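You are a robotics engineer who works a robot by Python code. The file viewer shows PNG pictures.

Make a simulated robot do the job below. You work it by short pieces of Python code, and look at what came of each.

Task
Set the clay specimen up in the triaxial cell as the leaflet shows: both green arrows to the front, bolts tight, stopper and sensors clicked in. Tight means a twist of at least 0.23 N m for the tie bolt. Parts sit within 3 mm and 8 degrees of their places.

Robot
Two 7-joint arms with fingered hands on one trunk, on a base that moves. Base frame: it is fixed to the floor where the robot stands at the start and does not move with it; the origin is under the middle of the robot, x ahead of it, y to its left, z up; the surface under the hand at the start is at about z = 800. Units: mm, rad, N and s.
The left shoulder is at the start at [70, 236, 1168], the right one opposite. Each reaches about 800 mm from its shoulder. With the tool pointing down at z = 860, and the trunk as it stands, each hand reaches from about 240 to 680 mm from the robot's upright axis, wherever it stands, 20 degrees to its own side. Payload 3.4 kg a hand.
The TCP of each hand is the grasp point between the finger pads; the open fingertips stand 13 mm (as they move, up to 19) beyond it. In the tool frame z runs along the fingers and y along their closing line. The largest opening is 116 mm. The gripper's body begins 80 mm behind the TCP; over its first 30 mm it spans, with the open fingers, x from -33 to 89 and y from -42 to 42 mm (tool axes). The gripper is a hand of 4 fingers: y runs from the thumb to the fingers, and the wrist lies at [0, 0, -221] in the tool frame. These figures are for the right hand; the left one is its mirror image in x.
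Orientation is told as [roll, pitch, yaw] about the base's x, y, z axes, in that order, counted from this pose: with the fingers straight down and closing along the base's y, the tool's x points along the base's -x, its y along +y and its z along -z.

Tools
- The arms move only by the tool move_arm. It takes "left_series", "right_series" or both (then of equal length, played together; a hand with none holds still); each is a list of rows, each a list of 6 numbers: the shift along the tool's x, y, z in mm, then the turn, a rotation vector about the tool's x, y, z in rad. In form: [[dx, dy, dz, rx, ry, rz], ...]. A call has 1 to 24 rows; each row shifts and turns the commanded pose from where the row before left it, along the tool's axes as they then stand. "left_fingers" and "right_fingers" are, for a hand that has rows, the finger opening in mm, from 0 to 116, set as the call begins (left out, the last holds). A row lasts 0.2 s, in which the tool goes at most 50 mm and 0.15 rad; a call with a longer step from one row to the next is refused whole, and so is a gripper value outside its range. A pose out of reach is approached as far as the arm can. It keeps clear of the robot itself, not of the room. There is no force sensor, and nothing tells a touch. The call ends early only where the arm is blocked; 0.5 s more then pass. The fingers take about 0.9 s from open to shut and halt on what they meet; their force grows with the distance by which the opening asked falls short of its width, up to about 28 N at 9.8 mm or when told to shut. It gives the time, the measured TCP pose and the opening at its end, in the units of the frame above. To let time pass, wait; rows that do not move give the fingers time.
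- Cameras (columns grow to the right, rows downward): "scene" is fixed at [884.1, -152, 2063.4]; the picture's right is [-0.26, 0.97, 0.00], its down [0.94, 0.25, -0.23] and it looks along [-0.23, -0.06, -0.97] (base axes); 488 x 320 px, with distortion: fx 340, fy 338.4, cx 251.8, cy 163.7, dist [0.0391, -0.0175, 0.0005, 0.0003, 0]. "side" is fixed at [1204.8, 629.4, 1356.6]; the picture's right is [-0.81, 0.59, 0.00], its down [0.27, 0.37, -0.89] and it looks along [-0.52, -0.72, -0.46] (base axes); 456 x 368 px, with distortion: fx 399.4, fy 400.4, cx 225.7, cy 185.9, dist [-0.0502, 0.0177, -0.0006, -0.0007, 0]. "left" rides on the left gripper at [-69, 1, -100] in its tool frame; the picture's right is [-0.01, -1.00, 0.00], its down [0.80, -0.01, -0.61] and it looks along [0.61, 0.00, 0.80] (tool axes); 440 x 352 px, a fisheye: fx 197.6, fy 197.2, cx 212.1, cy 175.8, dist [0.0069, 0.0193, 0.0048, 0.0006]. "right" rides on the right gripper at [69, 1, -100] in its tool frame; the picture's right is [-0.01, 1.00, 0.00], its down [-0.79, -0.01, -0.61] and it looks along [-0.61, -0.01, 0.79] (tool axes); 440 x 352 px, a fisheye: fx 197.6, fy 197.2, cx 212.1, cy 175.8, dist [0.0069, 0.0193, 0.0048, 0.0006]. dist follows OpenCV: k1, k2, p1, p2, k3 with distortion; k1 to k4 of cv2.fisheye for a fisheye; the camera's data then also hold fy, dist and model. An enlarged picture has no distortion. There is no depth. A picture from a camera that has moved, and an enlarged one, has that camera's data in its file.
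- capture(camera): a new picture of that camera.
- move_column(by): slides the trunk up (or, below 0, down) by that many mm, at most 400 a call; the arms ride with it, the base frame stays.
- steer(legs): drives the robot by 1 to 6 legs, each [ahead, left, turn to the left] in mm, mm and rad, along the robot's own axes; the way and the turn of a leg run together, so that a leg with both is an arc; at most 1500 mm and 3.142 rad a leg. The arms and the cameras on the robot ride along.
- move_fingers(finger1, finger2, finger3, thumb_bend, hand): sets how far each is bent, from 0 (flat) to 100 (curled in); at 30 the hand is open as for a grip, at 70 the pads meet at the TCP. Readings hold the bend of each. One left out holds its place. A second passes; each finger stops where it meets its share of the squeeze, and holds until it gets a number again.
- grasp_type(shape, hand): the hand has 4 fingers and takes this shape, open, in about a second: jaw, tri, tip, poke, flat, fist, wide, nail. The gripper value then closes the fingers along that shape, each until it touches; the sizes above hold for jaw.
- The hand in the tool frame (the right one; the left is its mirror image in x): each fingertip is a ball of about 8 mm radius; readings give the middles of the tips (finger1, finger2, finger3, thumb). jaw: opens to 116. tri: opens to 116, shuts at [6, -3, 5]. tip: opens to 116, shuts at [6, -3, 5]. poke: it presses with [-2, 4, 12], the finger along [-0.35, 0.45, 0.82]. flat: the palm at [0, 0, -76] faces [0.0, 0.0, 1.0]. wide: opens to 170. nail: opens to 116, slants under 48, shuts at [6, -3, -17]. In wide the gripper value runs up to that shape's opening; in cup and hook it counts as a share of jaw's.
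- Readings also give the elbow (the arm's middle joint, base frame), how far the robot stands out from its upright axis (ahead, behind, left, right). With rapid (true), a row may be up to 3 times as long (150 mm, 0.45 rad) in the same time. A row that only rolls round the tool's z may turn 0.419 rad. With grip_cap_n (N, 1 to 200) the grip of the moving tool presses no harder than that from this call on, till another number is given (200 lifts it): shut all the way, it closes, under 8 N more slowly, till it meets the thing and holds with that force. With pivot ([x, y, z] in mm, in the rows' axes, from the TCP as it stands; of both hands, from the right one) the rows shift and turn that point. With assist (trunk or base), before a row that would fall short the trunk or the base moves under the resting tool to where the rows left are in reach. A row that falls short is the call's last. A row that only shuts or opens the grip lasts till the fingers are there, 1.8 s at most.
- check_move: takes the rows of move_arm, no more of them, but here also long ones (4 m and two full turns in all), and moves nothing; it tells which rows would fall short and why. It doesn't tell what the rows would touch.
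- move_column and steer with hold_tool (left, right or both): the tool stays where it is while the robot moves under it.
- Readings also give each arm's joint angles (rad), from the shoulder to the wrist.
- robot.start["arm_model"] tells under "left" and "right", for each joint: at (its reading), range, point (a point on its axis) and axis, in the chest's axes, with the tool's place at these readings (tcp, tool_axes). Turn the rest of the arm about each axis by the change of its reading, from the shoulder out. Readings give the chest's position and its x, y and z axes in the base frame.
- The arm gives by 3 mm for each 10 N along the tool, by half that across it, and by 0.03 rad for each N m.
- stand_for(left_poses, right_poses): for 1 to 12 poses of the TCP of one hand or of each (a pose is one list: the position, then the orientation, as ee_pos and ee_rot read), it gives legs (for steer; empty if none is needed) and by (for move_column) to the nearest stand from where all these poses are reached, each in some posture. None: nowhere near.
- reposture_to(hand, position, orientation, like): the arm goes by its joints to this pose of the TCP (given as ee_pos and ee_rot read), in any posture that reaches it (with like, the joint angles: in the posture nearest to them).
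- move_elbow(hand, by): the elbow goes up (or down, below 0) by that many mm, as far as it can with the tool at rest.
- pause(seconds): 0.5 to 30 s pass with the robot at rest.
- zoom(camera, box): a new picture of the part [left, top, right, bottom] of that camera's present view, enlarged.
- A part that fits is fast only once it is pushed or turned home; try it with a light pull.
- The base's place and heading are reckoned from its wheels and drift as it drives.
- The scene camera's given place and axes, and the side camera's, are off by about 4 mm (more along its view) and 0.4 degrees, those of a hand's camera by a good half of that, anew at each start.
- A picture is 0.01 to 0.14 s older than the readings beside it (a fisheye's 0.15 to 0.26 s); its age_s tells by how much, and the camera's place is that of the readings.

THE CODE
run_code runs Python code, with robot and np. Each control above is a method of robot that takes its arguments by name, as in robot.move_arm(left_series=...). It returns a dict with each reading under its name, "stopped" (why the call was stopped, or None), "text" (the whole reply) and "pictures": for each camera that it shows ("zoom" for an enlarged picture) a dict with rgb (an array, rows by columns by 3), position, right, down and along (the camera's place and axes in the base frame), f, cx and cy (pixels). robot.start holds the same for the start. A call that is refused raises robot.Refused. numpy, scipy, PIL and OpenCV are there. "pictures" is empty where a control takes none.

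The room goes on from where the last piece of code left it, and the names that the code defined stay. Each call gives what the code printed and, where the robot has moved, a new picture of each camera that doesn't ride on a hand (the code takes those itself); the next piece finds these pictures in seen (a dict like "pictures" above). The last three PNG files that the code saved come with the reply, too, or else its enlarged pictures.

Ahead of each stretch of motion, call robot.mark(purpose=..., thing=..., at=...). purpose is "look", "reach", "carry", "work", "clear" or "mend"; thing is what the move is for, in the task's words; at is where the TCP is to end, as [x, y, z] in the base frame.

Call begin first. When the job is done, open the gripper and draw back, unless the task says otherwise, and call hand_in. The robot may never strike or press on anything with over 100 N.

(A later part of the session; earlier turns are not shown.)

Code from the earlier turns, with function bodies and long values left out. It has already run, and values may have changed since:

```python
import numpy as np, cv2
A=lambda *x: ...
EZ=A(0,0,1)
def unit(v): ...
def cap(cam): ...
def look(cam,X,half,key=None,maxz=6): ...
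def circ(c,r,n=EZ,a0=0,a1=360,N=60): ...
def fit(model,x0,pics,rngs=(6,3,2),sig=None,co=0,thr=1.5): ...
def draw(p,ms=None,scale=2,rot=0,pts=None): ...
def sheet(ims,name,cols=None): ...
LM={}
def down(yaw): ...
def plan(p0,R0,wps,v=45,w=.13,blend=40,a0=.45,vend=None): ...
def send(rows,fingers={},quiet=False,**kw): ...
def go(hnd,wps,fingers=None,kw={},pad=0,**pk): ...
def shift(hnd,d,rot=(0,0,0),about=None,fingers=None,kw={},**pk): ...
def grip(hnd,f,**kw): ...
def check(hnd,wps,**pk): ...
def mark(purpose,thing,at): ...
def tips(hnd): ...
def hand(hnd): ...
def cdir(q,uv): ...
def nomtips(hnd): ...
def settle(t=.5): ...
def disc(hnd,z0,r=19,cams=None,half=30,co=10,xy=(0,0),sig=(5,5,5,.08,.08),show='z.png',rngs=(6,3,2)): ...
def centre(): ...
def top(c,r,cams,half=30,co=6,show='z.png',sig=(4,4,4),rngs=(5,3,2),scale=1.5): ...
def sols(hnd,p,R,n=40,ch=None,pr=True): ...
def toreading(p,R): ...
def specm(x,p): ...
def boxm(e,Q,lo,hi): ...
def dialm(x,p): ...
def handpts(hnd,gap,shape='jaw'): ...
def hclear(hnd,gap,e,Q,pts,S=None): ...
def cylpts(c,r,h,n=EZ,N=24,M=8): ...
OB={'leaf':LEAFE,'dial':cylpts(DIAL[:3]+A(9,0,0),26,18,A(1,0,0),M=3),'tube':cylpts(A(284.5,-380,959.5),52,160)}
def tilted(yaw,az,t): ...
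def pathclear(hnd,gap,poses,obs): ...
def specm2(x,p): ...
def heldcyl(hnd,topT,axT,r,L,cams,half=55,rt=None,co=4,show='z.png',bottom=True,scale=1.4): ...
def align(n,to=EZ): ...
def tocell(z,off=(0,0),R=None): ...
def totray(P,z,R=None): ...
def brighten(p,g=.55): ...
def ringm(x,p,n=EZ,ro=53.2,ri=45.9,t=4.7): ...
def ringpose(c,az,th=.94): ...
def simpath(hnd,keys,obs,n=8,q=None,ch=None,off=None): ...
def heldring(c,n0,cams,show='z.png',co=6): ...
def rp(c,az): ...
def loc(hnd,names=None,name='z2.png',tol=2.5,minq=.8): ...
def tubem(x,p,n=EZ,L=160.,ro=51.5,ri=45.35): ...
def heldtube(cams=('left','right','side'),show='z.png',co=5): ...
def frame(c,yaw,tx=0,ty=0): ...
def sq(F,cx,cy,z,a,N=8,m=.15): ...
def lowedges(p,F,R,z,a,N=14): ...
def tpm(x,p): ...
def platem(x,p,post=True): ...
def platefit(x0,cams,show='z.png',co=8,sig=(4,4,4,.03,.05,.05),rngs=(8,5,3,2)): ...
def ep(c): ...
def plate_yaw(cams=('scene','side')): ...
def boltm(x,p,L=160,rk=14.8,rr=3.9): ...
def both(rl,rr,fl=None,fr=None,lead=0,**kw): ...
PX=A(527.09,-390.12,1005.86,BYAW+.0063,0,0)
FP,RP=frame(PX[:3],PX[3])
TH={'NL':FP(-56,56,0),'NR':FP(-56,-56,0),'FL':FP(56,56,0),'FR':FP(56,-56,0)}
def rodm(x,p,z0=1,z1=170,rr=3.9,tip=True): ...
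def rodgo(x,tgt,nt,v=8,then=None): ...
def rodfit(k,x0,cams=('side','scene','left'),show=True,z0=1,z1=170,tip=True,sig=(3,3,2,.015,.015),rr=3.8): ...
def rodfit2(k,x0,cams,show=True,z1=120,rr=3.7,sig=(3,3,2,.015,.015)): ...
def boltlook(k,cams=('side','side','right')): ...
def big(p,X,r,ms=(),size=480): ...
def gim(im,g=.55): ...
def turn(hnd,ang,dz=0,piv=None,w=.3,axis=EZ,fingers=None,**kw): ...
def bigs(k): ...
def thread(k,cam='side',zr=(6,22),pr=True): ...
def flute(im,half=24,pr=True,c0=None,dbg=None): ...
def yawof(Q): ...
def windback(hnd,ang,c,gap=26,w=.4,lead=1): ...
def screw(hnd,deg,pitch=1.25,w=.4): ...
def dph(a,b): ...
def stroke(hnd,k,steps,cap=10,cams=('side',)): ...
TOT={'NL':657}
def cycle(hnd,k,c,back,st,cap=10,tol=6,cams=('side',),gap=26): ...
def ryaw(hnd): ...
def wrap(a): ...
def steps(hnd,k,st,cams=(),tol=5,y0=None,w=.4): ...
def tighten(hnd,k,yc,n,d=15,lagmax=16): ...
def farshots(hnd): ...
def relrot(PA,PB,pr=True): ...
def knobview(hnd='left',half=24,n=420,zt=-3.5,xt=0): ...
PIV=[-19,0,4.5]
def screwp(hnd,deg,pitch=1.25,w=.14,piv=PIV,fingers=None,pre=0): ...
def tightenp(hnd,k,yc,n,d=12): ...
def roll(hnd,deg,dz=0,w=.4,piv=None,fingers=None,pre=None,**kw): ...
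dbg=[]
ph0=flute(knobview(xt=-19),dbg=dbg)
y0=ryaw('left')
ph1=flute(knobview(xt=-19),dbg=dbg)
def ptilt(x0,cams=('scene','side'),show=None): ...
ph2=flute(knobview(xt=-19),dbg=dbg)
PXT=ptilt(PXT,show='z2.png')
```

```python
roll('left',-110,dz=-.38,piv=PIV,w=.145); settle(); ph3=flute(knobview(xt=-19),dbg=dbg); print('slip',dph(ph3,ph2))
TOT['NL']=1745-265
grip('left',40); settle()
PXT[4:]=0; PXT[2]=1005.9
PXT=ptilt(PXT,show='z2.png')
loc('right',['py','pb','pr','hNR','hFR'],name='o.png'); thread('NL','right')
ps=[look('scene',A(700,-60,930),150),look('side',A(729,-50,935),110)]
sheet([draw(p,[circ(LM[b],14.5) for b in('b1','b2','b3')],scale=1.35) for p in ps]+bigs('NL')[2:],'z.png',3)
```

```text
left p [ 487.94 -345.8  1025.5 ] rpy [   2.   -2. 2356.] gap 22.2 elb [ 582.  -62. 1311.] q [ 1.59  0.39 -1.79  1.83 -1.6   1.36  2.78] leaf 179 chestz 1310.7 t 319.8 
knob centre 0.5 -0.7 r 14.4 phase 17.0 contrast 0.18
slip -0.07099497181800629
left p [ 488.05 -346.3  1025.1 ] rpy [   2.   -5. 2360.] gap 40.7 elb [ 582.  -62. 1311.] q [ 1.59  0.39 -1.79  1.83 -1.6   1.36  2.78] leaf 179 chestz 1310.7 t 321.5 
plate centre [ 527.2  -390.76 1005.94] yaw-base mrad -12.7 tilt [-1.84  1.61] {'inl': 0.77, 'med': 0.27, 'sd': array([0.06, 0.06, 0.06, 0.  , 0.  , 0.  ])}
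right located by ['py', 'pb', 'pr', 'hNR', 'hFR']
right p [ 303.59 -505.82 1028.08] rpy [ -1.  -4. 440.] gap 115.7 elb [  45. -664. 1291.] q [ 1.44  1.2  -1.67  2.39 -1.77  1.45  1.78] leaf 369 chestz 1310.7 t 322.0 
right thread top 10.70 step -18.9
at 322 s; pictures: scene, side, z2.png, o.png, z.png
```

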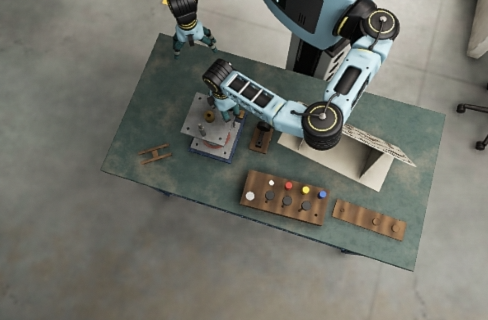

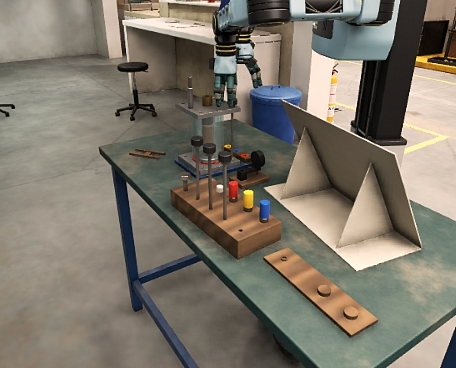

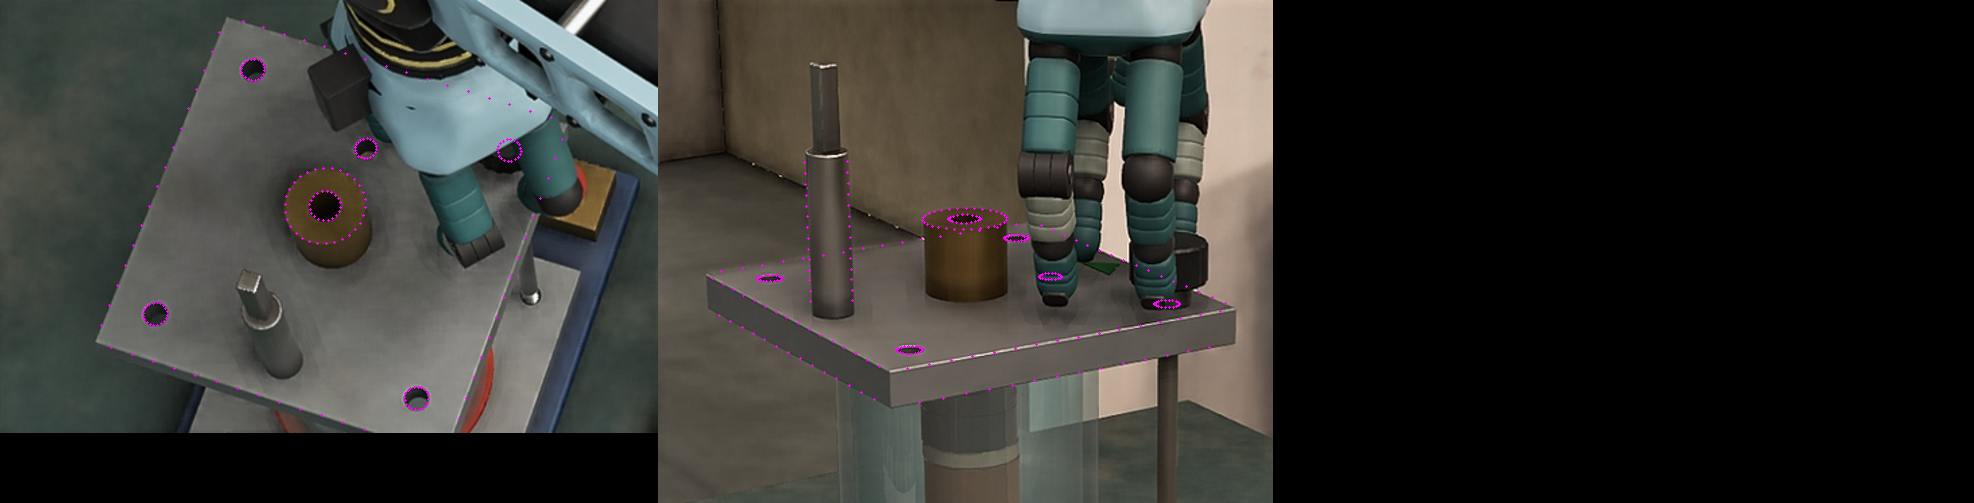

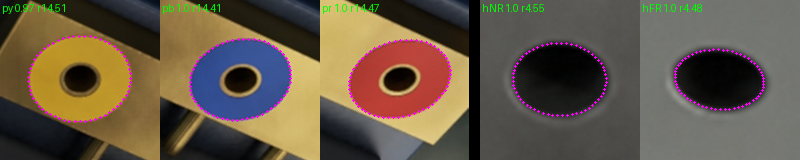

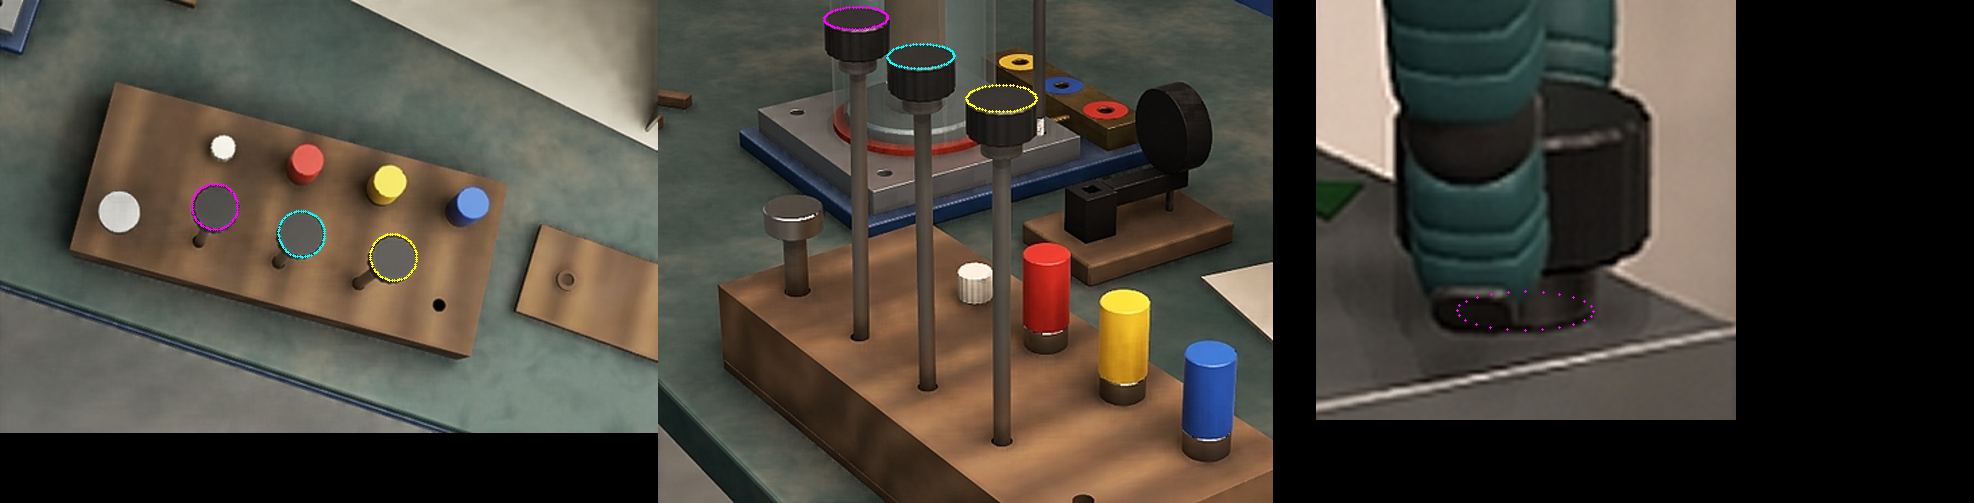

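```python
def setplate(x):
    global PX,FP,RP
    PX=x.copy(); FP,RP=frame(PX[:3],PX[3],0,0)
    for n_,(a,b) in dict(NL=(-56,56),NR=(-56,-56),FL=(56,56),FR=(56,-56)).items(): TH[n_]=FP(a,b,0); LM['t'+n_]=TH[n_].copy()
    LM['vent']=FP(-38,0,0); LM['bush']=FP(0,0,28)
    OB['post']=np.vstack([cylpts(FP(58.2,0,0),7.8,62,M=14),cylpts(FP(58.2,0,62),5.2,30,M=8)])
    OB['bush']=cylpts(FP(0,0,0),16,28)
setplate(PXT)
print(OB['post'].min(0),OB['post'].max(0))
for kk in('FR','FL'):
    pa_=np.degrees(np.arctan2(*(FP(58.2,0,0)-LM['h'+kk])[[1,0]])); print(kk,'post az',pa_,np.linalg.norm((FP(58.2,0,0)-LM['h'+kk])[:2]))
    for gap in(3,22,34):
        print(' gap',gap,[(d,round(hclear('left',gap,A(*LM['h'+kk][:2],1025.5),down(np.radians(pa_+d)),OB['post']))) for d in(-55,-50,-45,-40,0,40,45,50,55)])
    print(' single',[(d,round(hclear('left',38,A(*LM['h'+kk][:2],1025.5)+down(np.radians(pa_+d))[:,0]*19,down(np.radians(pa_+d)),OB['post']))) for d in(-70,-65,-60,-50,0,50,60,65,70)])
print(np.round(handpts('left',3)[:14]))
def fetch(b,yaw,via=()):
    e,Q=hand('left'); G=A(*LM[b][:2],1013)
    wps=[(e+EZ*45,None),*via,(A(690,G[1]-55,1075),down(yaw)),(G+EZ*48,down(yaw)),(G+EZ*22,down(yaw))]
    ps=plan(e,Q,wps,v=42,blend=35); print(pathclear('left',34,ps,{n_:OB[n_] for n_ in('post','bush','leaf')}))
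    mark('reach','tie bolt',G)
    go('left',wps,fingers=34,v=42,blend=35); settle()
    o=loc('left',[s for s in('blu','yel','red','stop','pist')],name='o.png')
    ps=[look('left',LM[b]-EZ*15,45),look('side',LM[b]-EZ*80,95)]
    x,i=fit(lambda x,p:boltm(x,p,rk=14.5,rr=3.7),[*LM[b][:2],1016.6,0,0],ps,co=4,sig=(3,3,.5,.02,.02)); print('knob',x[:3],x[3:]*1e3,i['inl'],'rel',x[:3]-hand('left')[0])
    sheet([draw(p,scale=1.35) for p in ps],'z.png'); return x
x=fetch('b3',2.2)
```

```text
[ 577.53 -402.5   943.94] [ 592.99 -387.03 1067.94]
FR post az 84.13317347958969 55.76287889575655
Traceback (most recent call last):
  File "code135", line 13, in <module>
    print(' gap',gap,[(d,round(hclear('left',gap,A(*LM['h'+kk][:2],1025.5),down(np.radians(pa_+d)),OB['post']))) for d in(-55,-50,-45,-40,0,40,45,50,55)])
                         ~~~~~^^^^^^^^^^^^^^^^^^^^^^^^^^^^^^^^^^^^^^^^^^^^^^^^^^^^^^^^^^^^^^^^^^^^^^^^^^^^^^^^^
TypeError: type tuple doesn't define __round__ method
at 322 s; pictures: none, as the robot has not moved
```

```python
def setplate(x):
    global PX,FP,RP
    PX=x.copy(); FP,RP=frame(PX[:3],PX[3],0,0)
    for n_,(a,b) in dict(NL=(-56,56),NR=(-56,-56),FL=(56,56),FR=(56,-56)).items(): TH[n_]=FP(a,b,0); LM['t'+n_]=TH[n_].copy()
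    LM['vent']=FP(-38,0,0); LM['bush']=FP(0,0,28)
    OB['post']=np.vstack([cylpts(FP(58.2,0,62),7.8,62,M=14),cylpts(FP(58.2,0,92),5.2,30,M=8)])
    OB['bush']=cylpts(FP(0,0,28),16,28)
setplate(PXT)
print(OB['post'].min(0),OB['post'].max(0))
print(hclear('left',3,A(*LM['hFR'][:2],1025.5),down(1.47),OB['post']))
for kk in('FR','FL'):
    pa_=np.degrees(np.arctan2(*(FP(58.2,0,0)-LM['h'+kk])[[1,0]])); print(kk,'post az',pa_,np.linalg.norm((FP(58.2,0,0)-LM['h'+kk])[:2]))
    for gap in(3,22,34):
        print(' gap',gap,[(d,round(hclear('left',gap,A(*LM['h'+kk][:2],1025.5),down(np.radians(pa_+d)),OB['post'])[0])) for d in(-55,-50,-45,-40,0,40,45,50,55)])
    print(' single',[(d,round(hclear('left',38,A(*LM['h'+kk][:2],1025.5)+down(np.radians(pa_+d))[:,0]*19,down(np.radians(pa_+d)),OB['post'])[0])) for d in(-70,-65,-60,-50,0,50,60,65,70)])
S_=handpts('left',3); print(S_.shape); print(np.round(S_[(S_[:,0]>15)&(S_[:,0]<22)&(S_[:,1]>0)]).tolist())
e,Q=hand('left'); F_=lambda *v:e+Q@A(*v)
ps=[look('side',e+EZ*55,70),look('scene',e+EZ*55,90)]
S_=handpts('left',40.7)
sheet([draw(p,[(np.array([F_(*s[:3]) for s in S_]),None)],scale=2) for p in ps],'z.png')
```

```text
[ 577.53 -402.5  1005.94] [ 592.99 -387.03 1097.94]
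(12.8, [-73.0, 0.0, -104.0])
FR post az 84.13317347958969 55.76287889575655
 gap 3 [(-55, -6), (-50, -1), (-45, 3), (-40, 6), (0, 13), (40, 6), (45, 3), (50, -1), (55, -6)]
 gap 22 [(-55, -4), (-50, -1), (-45, 3), (-40, 7), (0, 13), (40, 7), (45, 3), (50, -1), (55, -4)]
 gap 34 [(-55, -5), (-50, 0), (-45, 3), (-40, 7), (0, 13), (40, 7), (45, 3), (50, 0), (55, -5)]
 single [(-70, 1), (-65, 5), (-60, 10), (-50, 18), (0, 11), (50, 18), (60, 10), (65, 5), (70, 1)]
FL post az -90.62840795569305 56.38625330189267
 gap 3 [(-55, -5), (-50, -1), (-45, 3), (-40, 6), (0, 13), (40, 6), (45, 3), (50, -1), (55, -5)]
 gap 22 [(-55, -4), (-50, 0), (-45, 3), (-40, 7), (0, 13), (40, 7), (45, 3), (50, 0), (55, -4)]
 gap 34 [(-55, -4), (-50, 0), (-45, 4), (-40, 7), (0, 13), (40, 7), (45, 4), (50, 0), (55, -4)]
 single [(-70, 1), (-65, 6), (-60, 10), (-50, 19), (0, 11), (50, 19), (60, 10), (65, 6), (70, 1)]
(163, 4)
[[19.0, 10.0, 5.0, 8.0], [19.0, 51.0, -36.0, 11.0], [19.0, 16.0, -2.0, 8.0], [19.0, 48.0, -43.0, 11.0], [19.0, 23.0, -9.0, 9.0], [19.0, 44.0, -50.0, 11.0], [19.0, 30.0, -16.0, 10.0], [19.0, 41.0, -57.0, 11.0], [19.0, 37.0, -22.0, 10.0], [19.0, 38.0, -64.0, 11.0], [19.0, 44.0, -29.0, 10.0], [19.0, 35.0, -71.0, 11.0], [19.0, 51.0, -36.0, 11.0], [19.0, 32.0, -78.0, 11.0]]
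at 322 s; pictures: z.png
```

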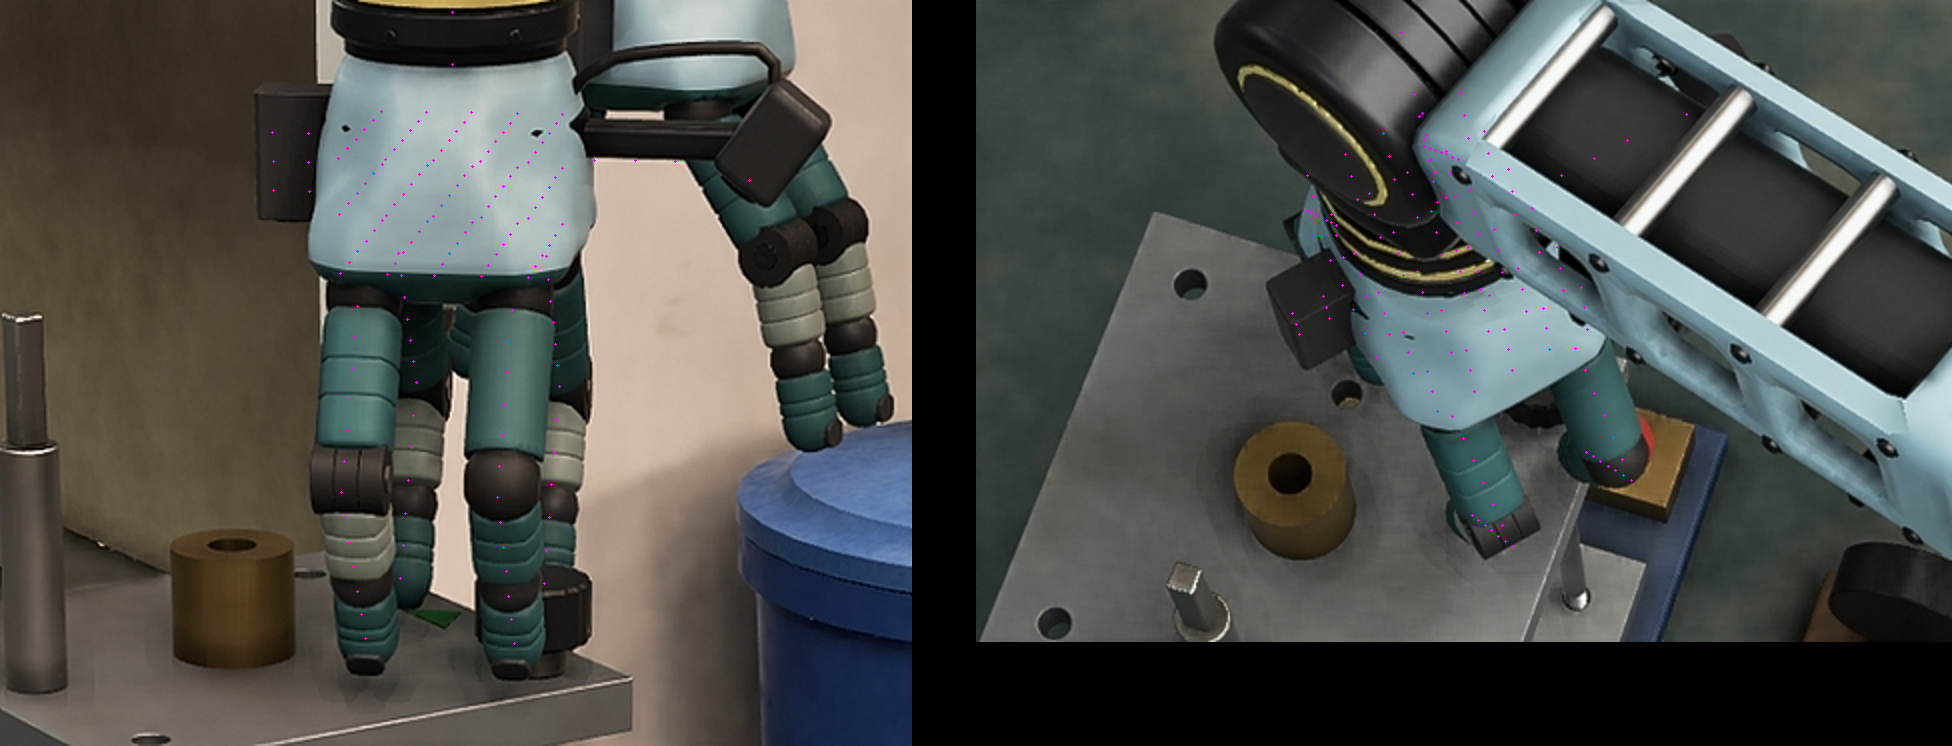

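```python
def fetch(b,yaw,via=(),up=45):
    e,Q=hand('left'); G=A(*LM[b][:2],1013)
    wps=[(e+EZ*up,None),*via,(A(690,G[1]-55,1075),down(yaw)),(G+EZ*48,down(yaw)),(G+EZ*22,down(yaw))]
    ps=plan(e,Q,wps,v=42,blend=35); cl=pathclear('left',34,ps,{n_:OB[n_] for n_ in('post','bush','leaf')}); print(cl)
    assert min(v[0] for v in cl.values())>3
    mark('reach','tie bolt',G)
    go('left',wps,fingers=34,v=42,blend=35); settle()
    o=loc('left',[s for s in('blu','yel','red','stop','pist')],name='o.png')
    ps=[look('left',LM[b]-EZ*15,45),look('side',LM[b]-EZ*80,95)]
    x,i=fit(lambda x,p:boltm(x,p,rk=14.5,rr=3.7),[*LM[b][:2],1016.6,0,0],ps,co=4,sig=(3,3,.5,.02,.02)); print('knob',x[:3],x[3:]*1e3,i['inl'],'rel',x[:3]-hand('left')[0])
    sheet([draw(p,scale=1.35) for p in ps],'z.png'); return x
x=fetch('b3',2.2)
```

```text
{'post': (66.8, [19.0, -46.0, -24.0]), 'bush': (22.2, [19.0, 25.0, 5.0]), 'leaf': (115.2, [-19.0, 46.0, -24.0])}
left p [ 728.56  -21.27 1033.9 ] rpy [  -2.    4. 2202.] gap 33.5 elb [ 521.  198. 1314.] q [ 1.55  1.4  -1.74  1.74 -1.61  1.38  1.54] leaf 184 chestz 1321.0 t 325.8 
left located by ['yel', 'red', 'stop']
left p [ 728.77  -21.93 1034.54] rpy [   0.    4. 2203.] gap 33.5 elb [ 521.  198. 1314.] q [ 1.55  1.4  -1.74  1.74 -1.61  1.38  1.54] leaf 184 chestz 1321.0 t 326.3 
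knob [ 729.45  -22.6  1016.66] [0.34 2.61] 0.74 rel [  0.68  -0.67 -17.88]
at 326 s; pictures: scene, side, o.png, z.png
```

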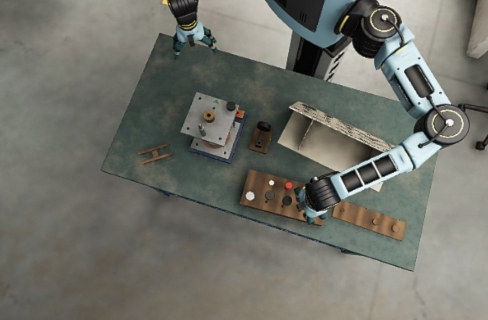

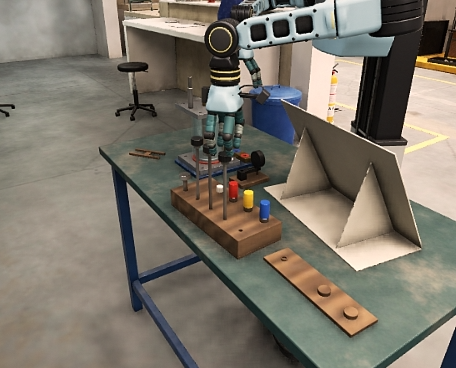

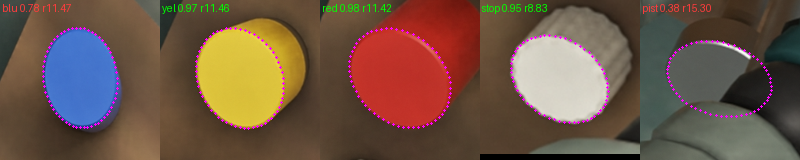

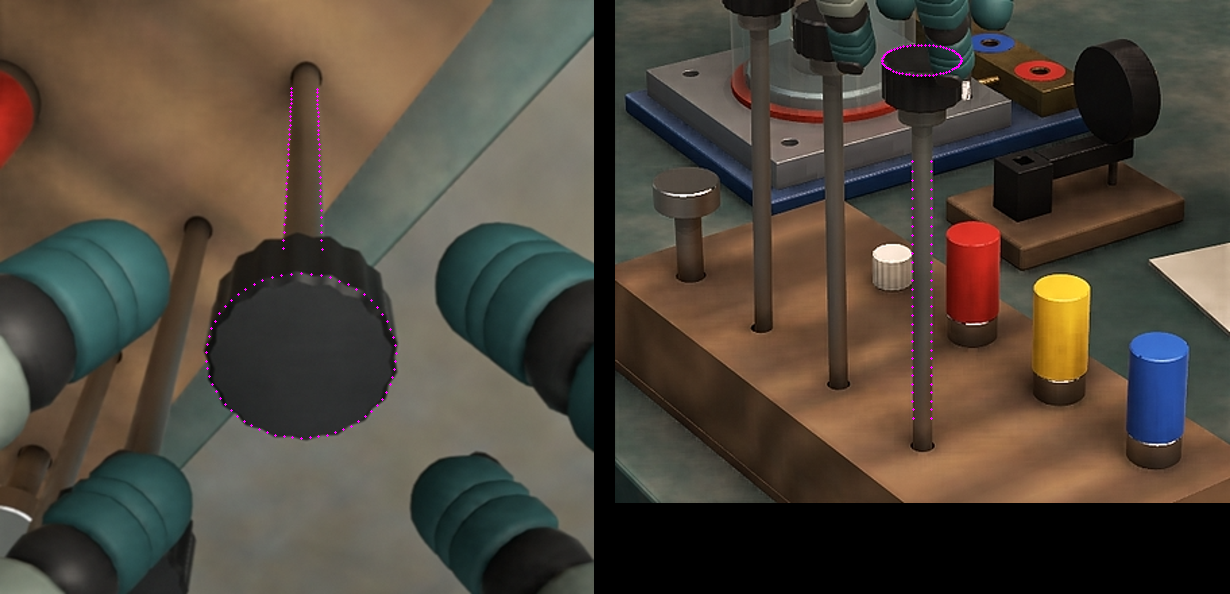

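```python
def takebolt(x):
    e,Q=hand('left'); KB=x[:3].copy()
    go('left',[(KB-EZ*3.5,down(yawof(Q)))],v=8)
    grip('left',0,grip_cap_n=10); settle()
    e,Q=hand('left'); print(((tips('left')-e)@Q).round(1).tolist())
    dbg=[]; flute(knobview(),dbg=dbg); return KB,dbg
KB,dbg=takebolt(x); k='FR'
mark('carry','tie bolt',A(*TH[k][:2],1030))
shift('left',A(0,0,26),v=10); settle()
e,Q=hand('left'); print(((tips('left')-e)@Q).round(1).tolist()); flute(knobview(),dbg=dbg)
sheet(dbg+[big(look('side',KB-EZ*60,110),KB-EZ*60,120,size=420)],'z.png',3)
wps=[(A(e[0],e[1],1135),None),(A(688,-65,1205),None),(A(650,-200,1238),None),(A(617,-385,1238),None),(A(608,-440,1237),None),(A(*TH[k][:2],1234),down(2.2))]
ps=plan(e,Q,wps,v=38,blend=40); P=np.array([p for p,_ in ps])
print('rod to post',np.linalg.norm(P[:,:2]-FP(58.2,0,0)[:2],axis=1).min(),len(ps)); check('left',wps,v=38,blend=40)
```

```text
left p [ 728.67  -22.67 1013.3 ] rpy [   0.    2. 2202.] gap 33.5 elb [ 526.  193. 1314.] q [ 1.65  1.37 -1.91  1.72 -1.6   1.3   1.54] leaf 180 chestz 1318.3 t 327.8 
left p [ 728.67  -22.57 1013.2 ] rpy [   3.    2. 2203.] gap 1.3 elb [ 526.  193. 1314.] q [ 1.64  1.37 -1.91  1.72 -1.59  1.3   1.54] leaf 180 chestz 1318.3 t 329.4 
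[[-18.9, 8.8, 4.5], [19.1, 10.7, 4.4], [19.3, -8.9, 4.0], [-18.6, -3.6, 2.4]]
knob centre -0.1 0.9 r 14.3 phase 15.7 contrast 0.26
left p [ 729.47  -22.06 1038.2 ] rpy [   3.    4. 2203.] gap 1.6 elb [ 522.  198. 1317.] q [ 1.68  1.39 -1.87  1.75 -1.58  1.38  1.54] leaf 188 chestz 1318.3 t 331.5 
[[-18.9, 8.9, 3.1], [19.3, 6.6, 3.3], [18.9, -6.4, 3.4], [-19.8, -4.5, 2.2]]
knob centre -0.8 1.9 r 14.2 phase 0.7 contrast 0.20
rod to post 30.392077464309047 18
18 rows: every row is in reach
left fingertips at the last pose, as now bent (base frame): [[558.0, -442.0, 1230.0], [581.0, -471.0, 1229.0], [593.0, -463.0, 1229.0], [568.0, -433.0, 1230.0]]
at 332 s; pictures: scene, side, z.png
```

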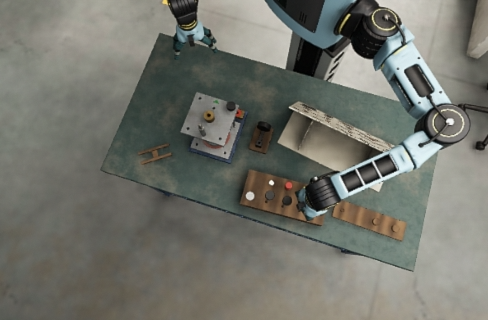

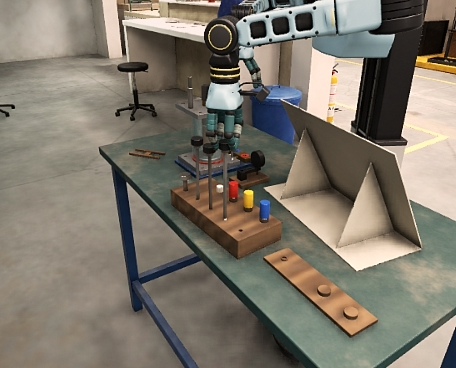

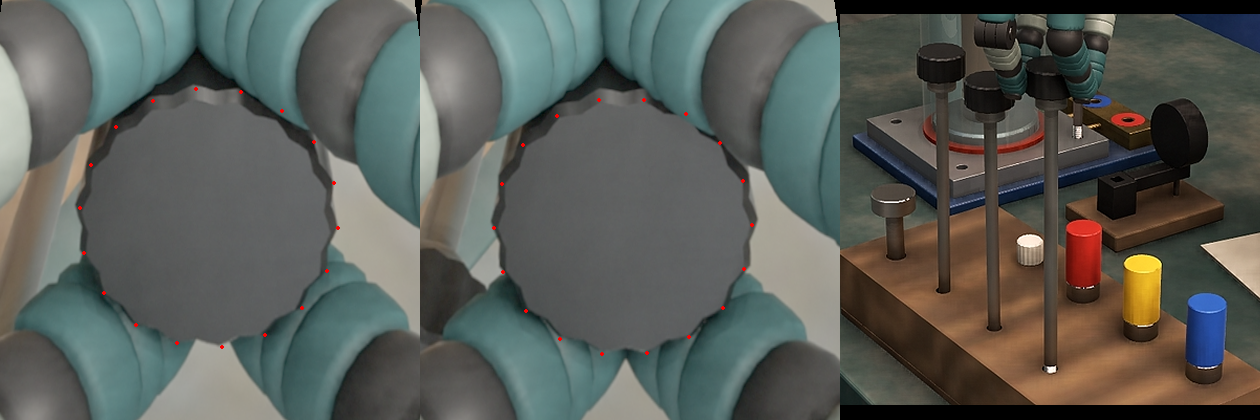

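```python
go('left',wps,v=38,blend=40); settle(.8)
setplate(ptilt(PX))
o=loc('left',['vent','tNR','tFL','bush','hFL'],name='o.png')
e,Q=hand('left'); print(((tips('left')-e)@Q).round(1).tolist())
nt=unit(TH[k]-LM['h'+k]); print(nt*1e3)
x=rodfit(k,A(e[0],e[1],e[2]-205,0,0),sig=(4,4,3,.03,.03))
```

```text
left p [ 578.12 -450.   1233.3 ] rpy [  -2.   -3. 2195.] gap 1.3 elb [ 522. -154. 1401.] q [ 1.88 -0.01 -1.62  0.9  -1.3   1.73  2.1 ] leaf 231 chestz 1318.0 t 336.8 
plate centre [ 527.11 -390.8  1005.84] yaw-base mrad -12.7 tilt [-2.34  2.41] {'inl': 0.83, 'med': 0.27, 'sd': array([0.06, 0.05, 0.06, 0.  , 0.  , 0.  ])}
left located by ['vent', 'tNR', 'tFL', 'bush']
left p [ 578.43 -450.06 1232.75] rpy [  -2.   -3. 2196.] gap 1.3 elb [ 523. -154. 1401.] q [ 1.88 -0.01 -1.62  0.9  -1.3   1.73  2.1 ] leaf 231 chestz 1318.0 t 337.6 
[[-18.9, 8.9, 3.1], [18.6, 5.6, 3.4], [18.9, -6.4, 3.4], [-19.8, -4.5, 2.2]]
[  -2.44   -1.61 1000.  ]
tip [ 578.96 -449.36 1028.93] lean [-4.68 -0.55] inl 0.56 | at top hole [-0.06  1.18] at base hole [0.34 0.99] | tcp-tip [ -0.53  -0.71 203.82]
at 338 s; pictures: scene, side, o.png, z.png
```

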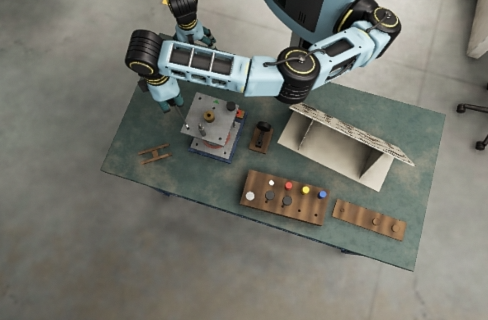

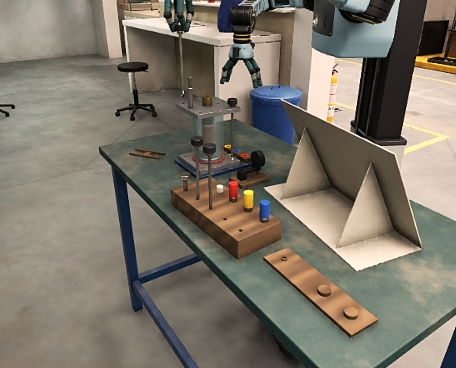

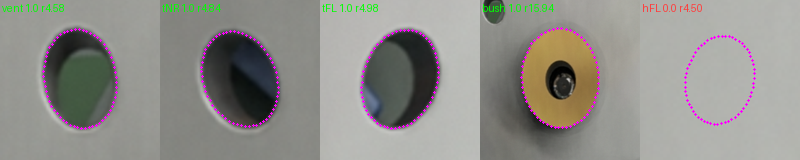

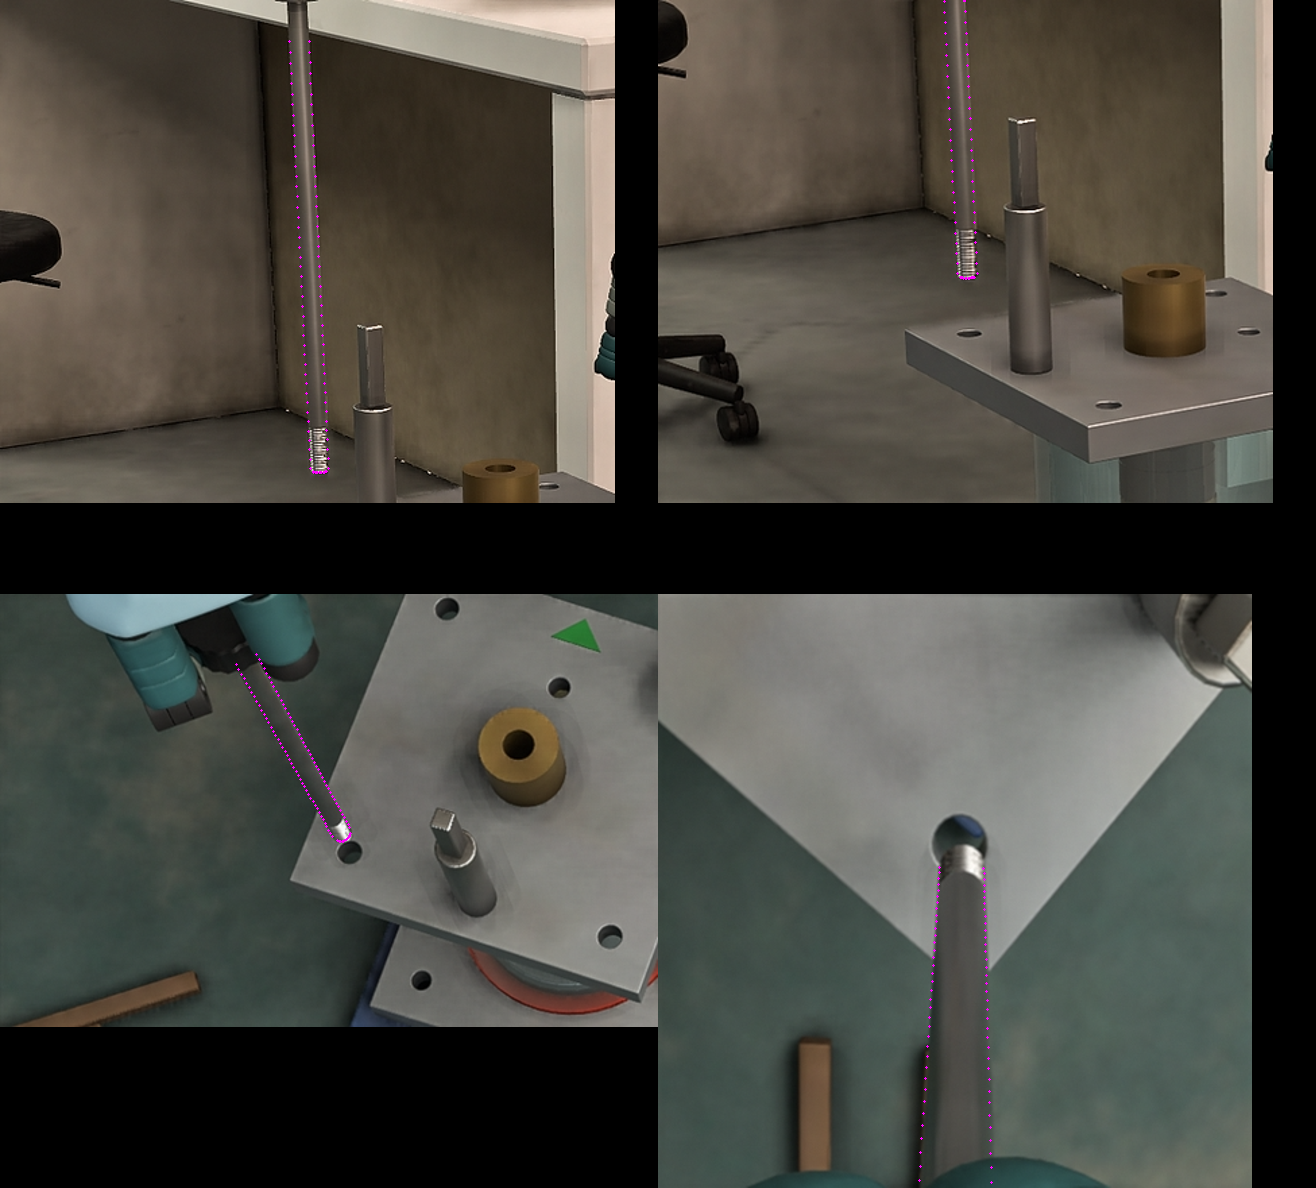

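```python
def enter(k,x,lmk):
    nt=unit(TH[k]-LM['h'+k])
    rodgo(x,TH[k]+EZ*3.5,nt); settle()
    loc('left',lmk,name='o.png')
    x=rodfit(k,A(*(TH[k]+EZ*4),nt[0],nt[1]))
    off=np.linalg.norm(x[:2]-TH[k][:2])
    if off>1.3 or x[2]<TH[k][2]+1.5: print('NOT entered'); return x,False
    rodgo(x,TH[k]+EZ*2,nt,v=5,then=-nt*16); settle()
    ps=[look('side',TH[k]+EZ*10,30),look('scene',TH[k]+EZ*10,30),look('left',TH[k]+EZ*10,30)]
    sheet([big(p,TH[k]+EZ*8,25) for p in ps],'z2.png'); return x,True
x,ok=enter(k,x,['vent','tNR','tFL','bush'])
```

```text
left p [ 579.63 -452.7  1212.8 ] rpy [  -2.   -3. 2195.] gap 1.3 elb [ 526. -153. 1392.] q [ 1.85 -0.   -1.63  0.93 -1.31  1.69  2.11] leaf 229 chestz 1318.0 t 339.0 
left located by ['vent', 'tNR', 'tFL', 'bush']
left p [ 579.63 -451.57 1213.58] rpy [  -2.   -3. 2196.] gap 1.3 elb [ 526. -153. 1392.] q [ 1.85 -0.   -1.63  0.93 -1.31  1.69  2.11] leaf 229 chestz 1318.0 t 339.5 
tip [ 580.21 -450.8  1010.21] lean [-4.95 -2.26] inl 0.55 | at top hole [ 1.1  -0.26] at base hole [ 1.55 -0.15] | tcp-tip [ -0.58  -0.77 203.37]
left p [ 577.83 -452.61 1194.7 ] rpy [   6.   -6. 2194.] gap 1.3 elb [ 531. -151. 1384.] q [ 1.82  0.01 -1.64  0.96 -1.32  1.66  2.13] leaf 226 chestz 1318.0 t 340.9
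at 341 s; pictures: scene, side, o.png, z.png, z2.png
```

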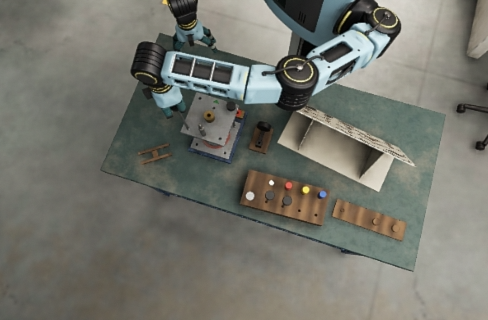

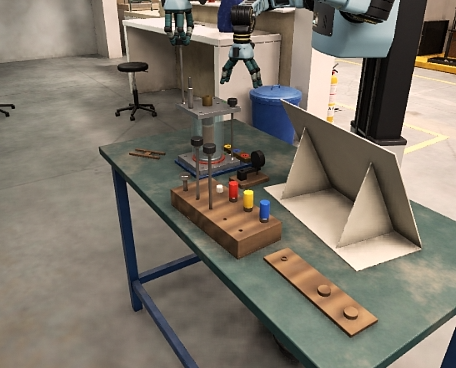

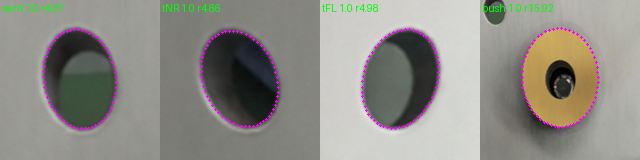

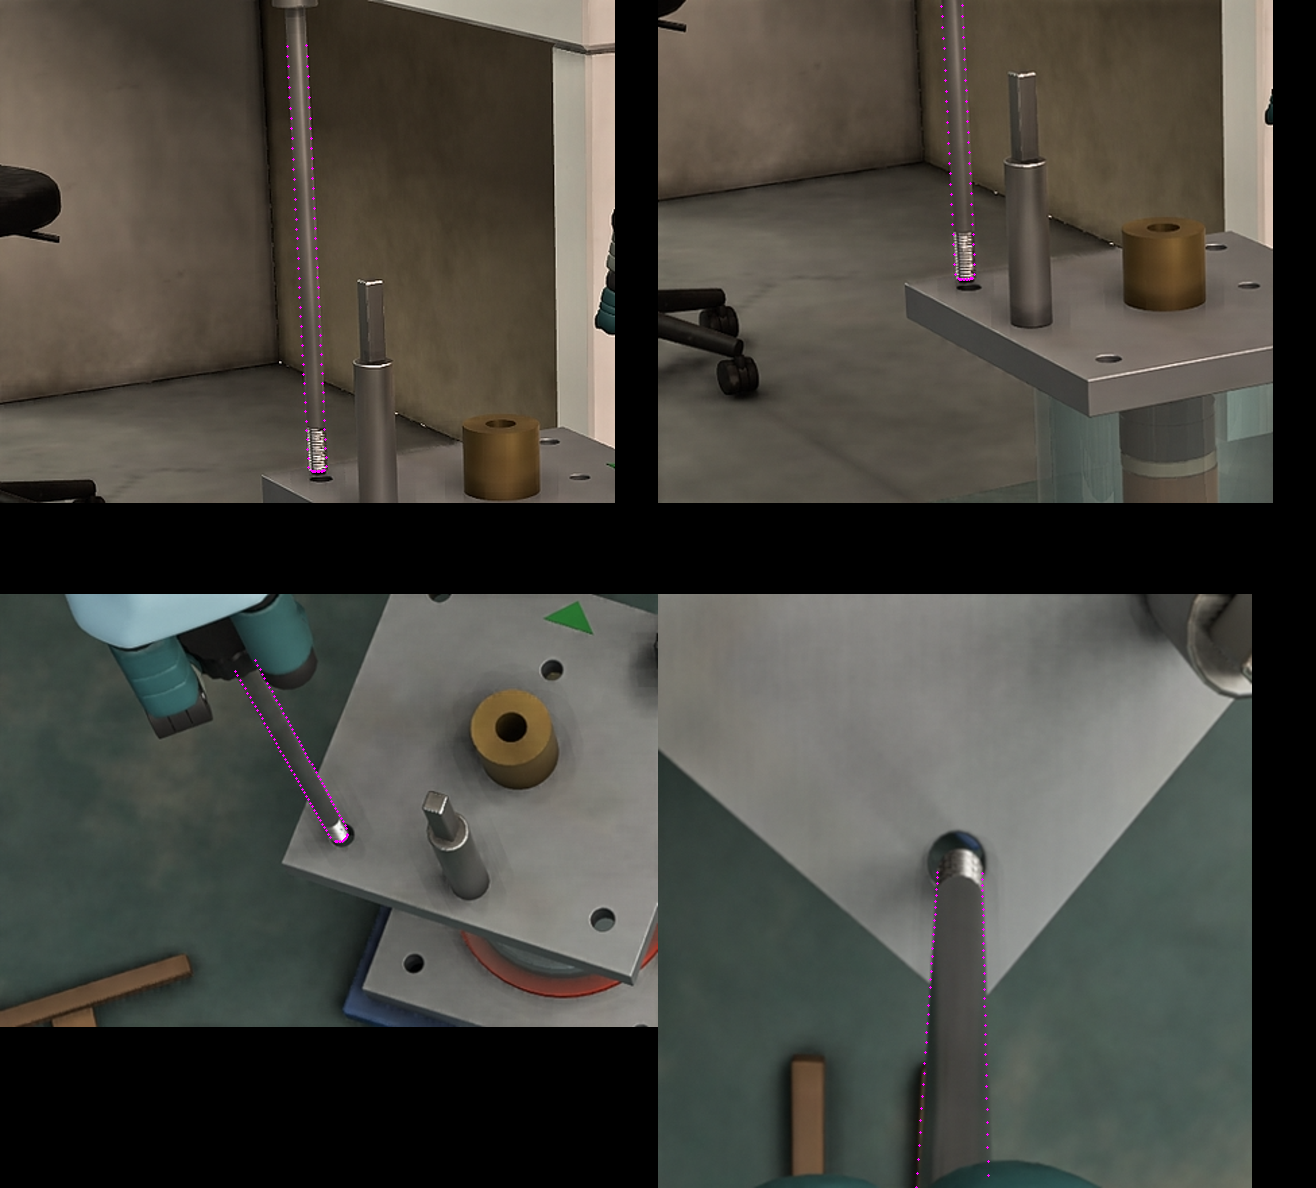

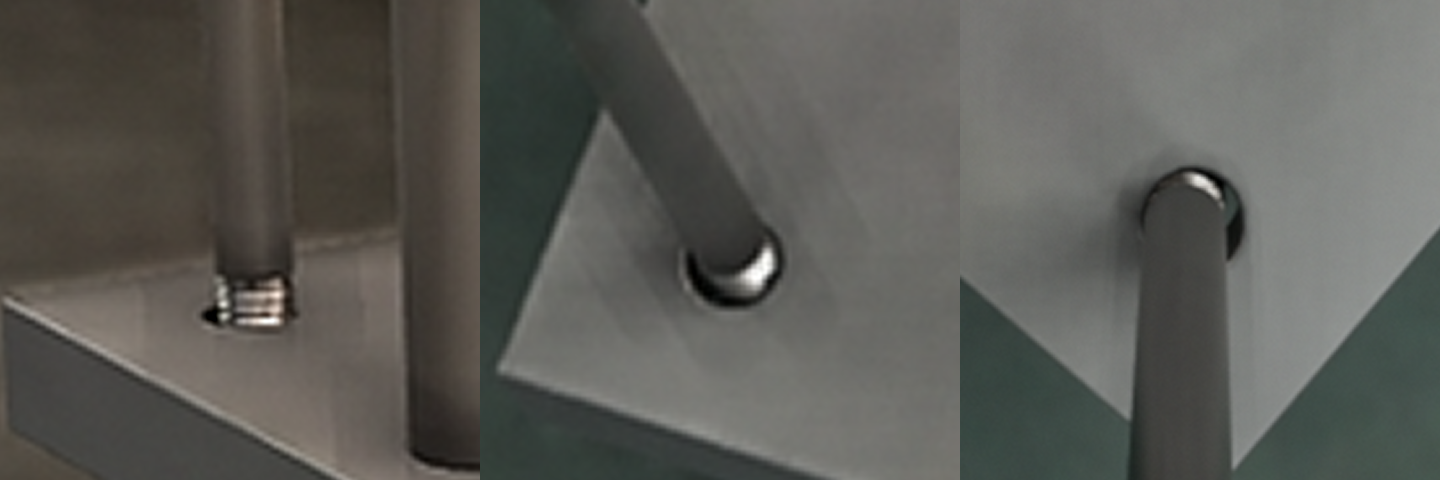

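```python
e,Q=hand('left')
shift('left',-nt*155+A(.9,.2,0),rot=-.08*nt,about=tips('left').mean(0),v=16); settle()
o=loc('right',['py','pb','pr','hNR'],name='o.png')
x=rodfit2(k,A(*LM['h'+k][:2],835,nt[0],nt[1]),['side','scene','right'])
sheet([big(look(c,FP(58.2,-15,60),60),FP(58.2,-15,60),60,size=600) for c in('side','scene')]+[draw(cap('left'),[],scale=1.4)],'z2.png',3)
```

```text
left p [ 579.72 -449.7  1039.6 ] rpy [   5.   -8. 2125.] gap 1.4 elb [ 540. -152. 1312.] q [ 1.57  0.03 -1.77  1.01 -1.46  1.4   2.08] leaf 188 chestz 1318.0 t 344.2 
right located by ['py', 'pb', 'pr', 'hNR']
right p [ 303.53 -505.96 1027.64] rpy [ -1.  -5. 441.] gap 115.7 elb [  47. -664. 1296.] q [ 1.43  1.19 -1.69  2.39 -1.8   1.44  1.79] leaf 368 chestz 1318.0 t 344.8 
tip [ 577.81 -453.04  836.71] lean [1.91 7.63] inl 0.76 | at top hole [-0.99 -1.23] at base hole [-1.76 -2.87] | tcp-tip [  1.91   3.35 202.69]
at 345 s; pictures: scene, side, o.png, z.png, z2.png
```

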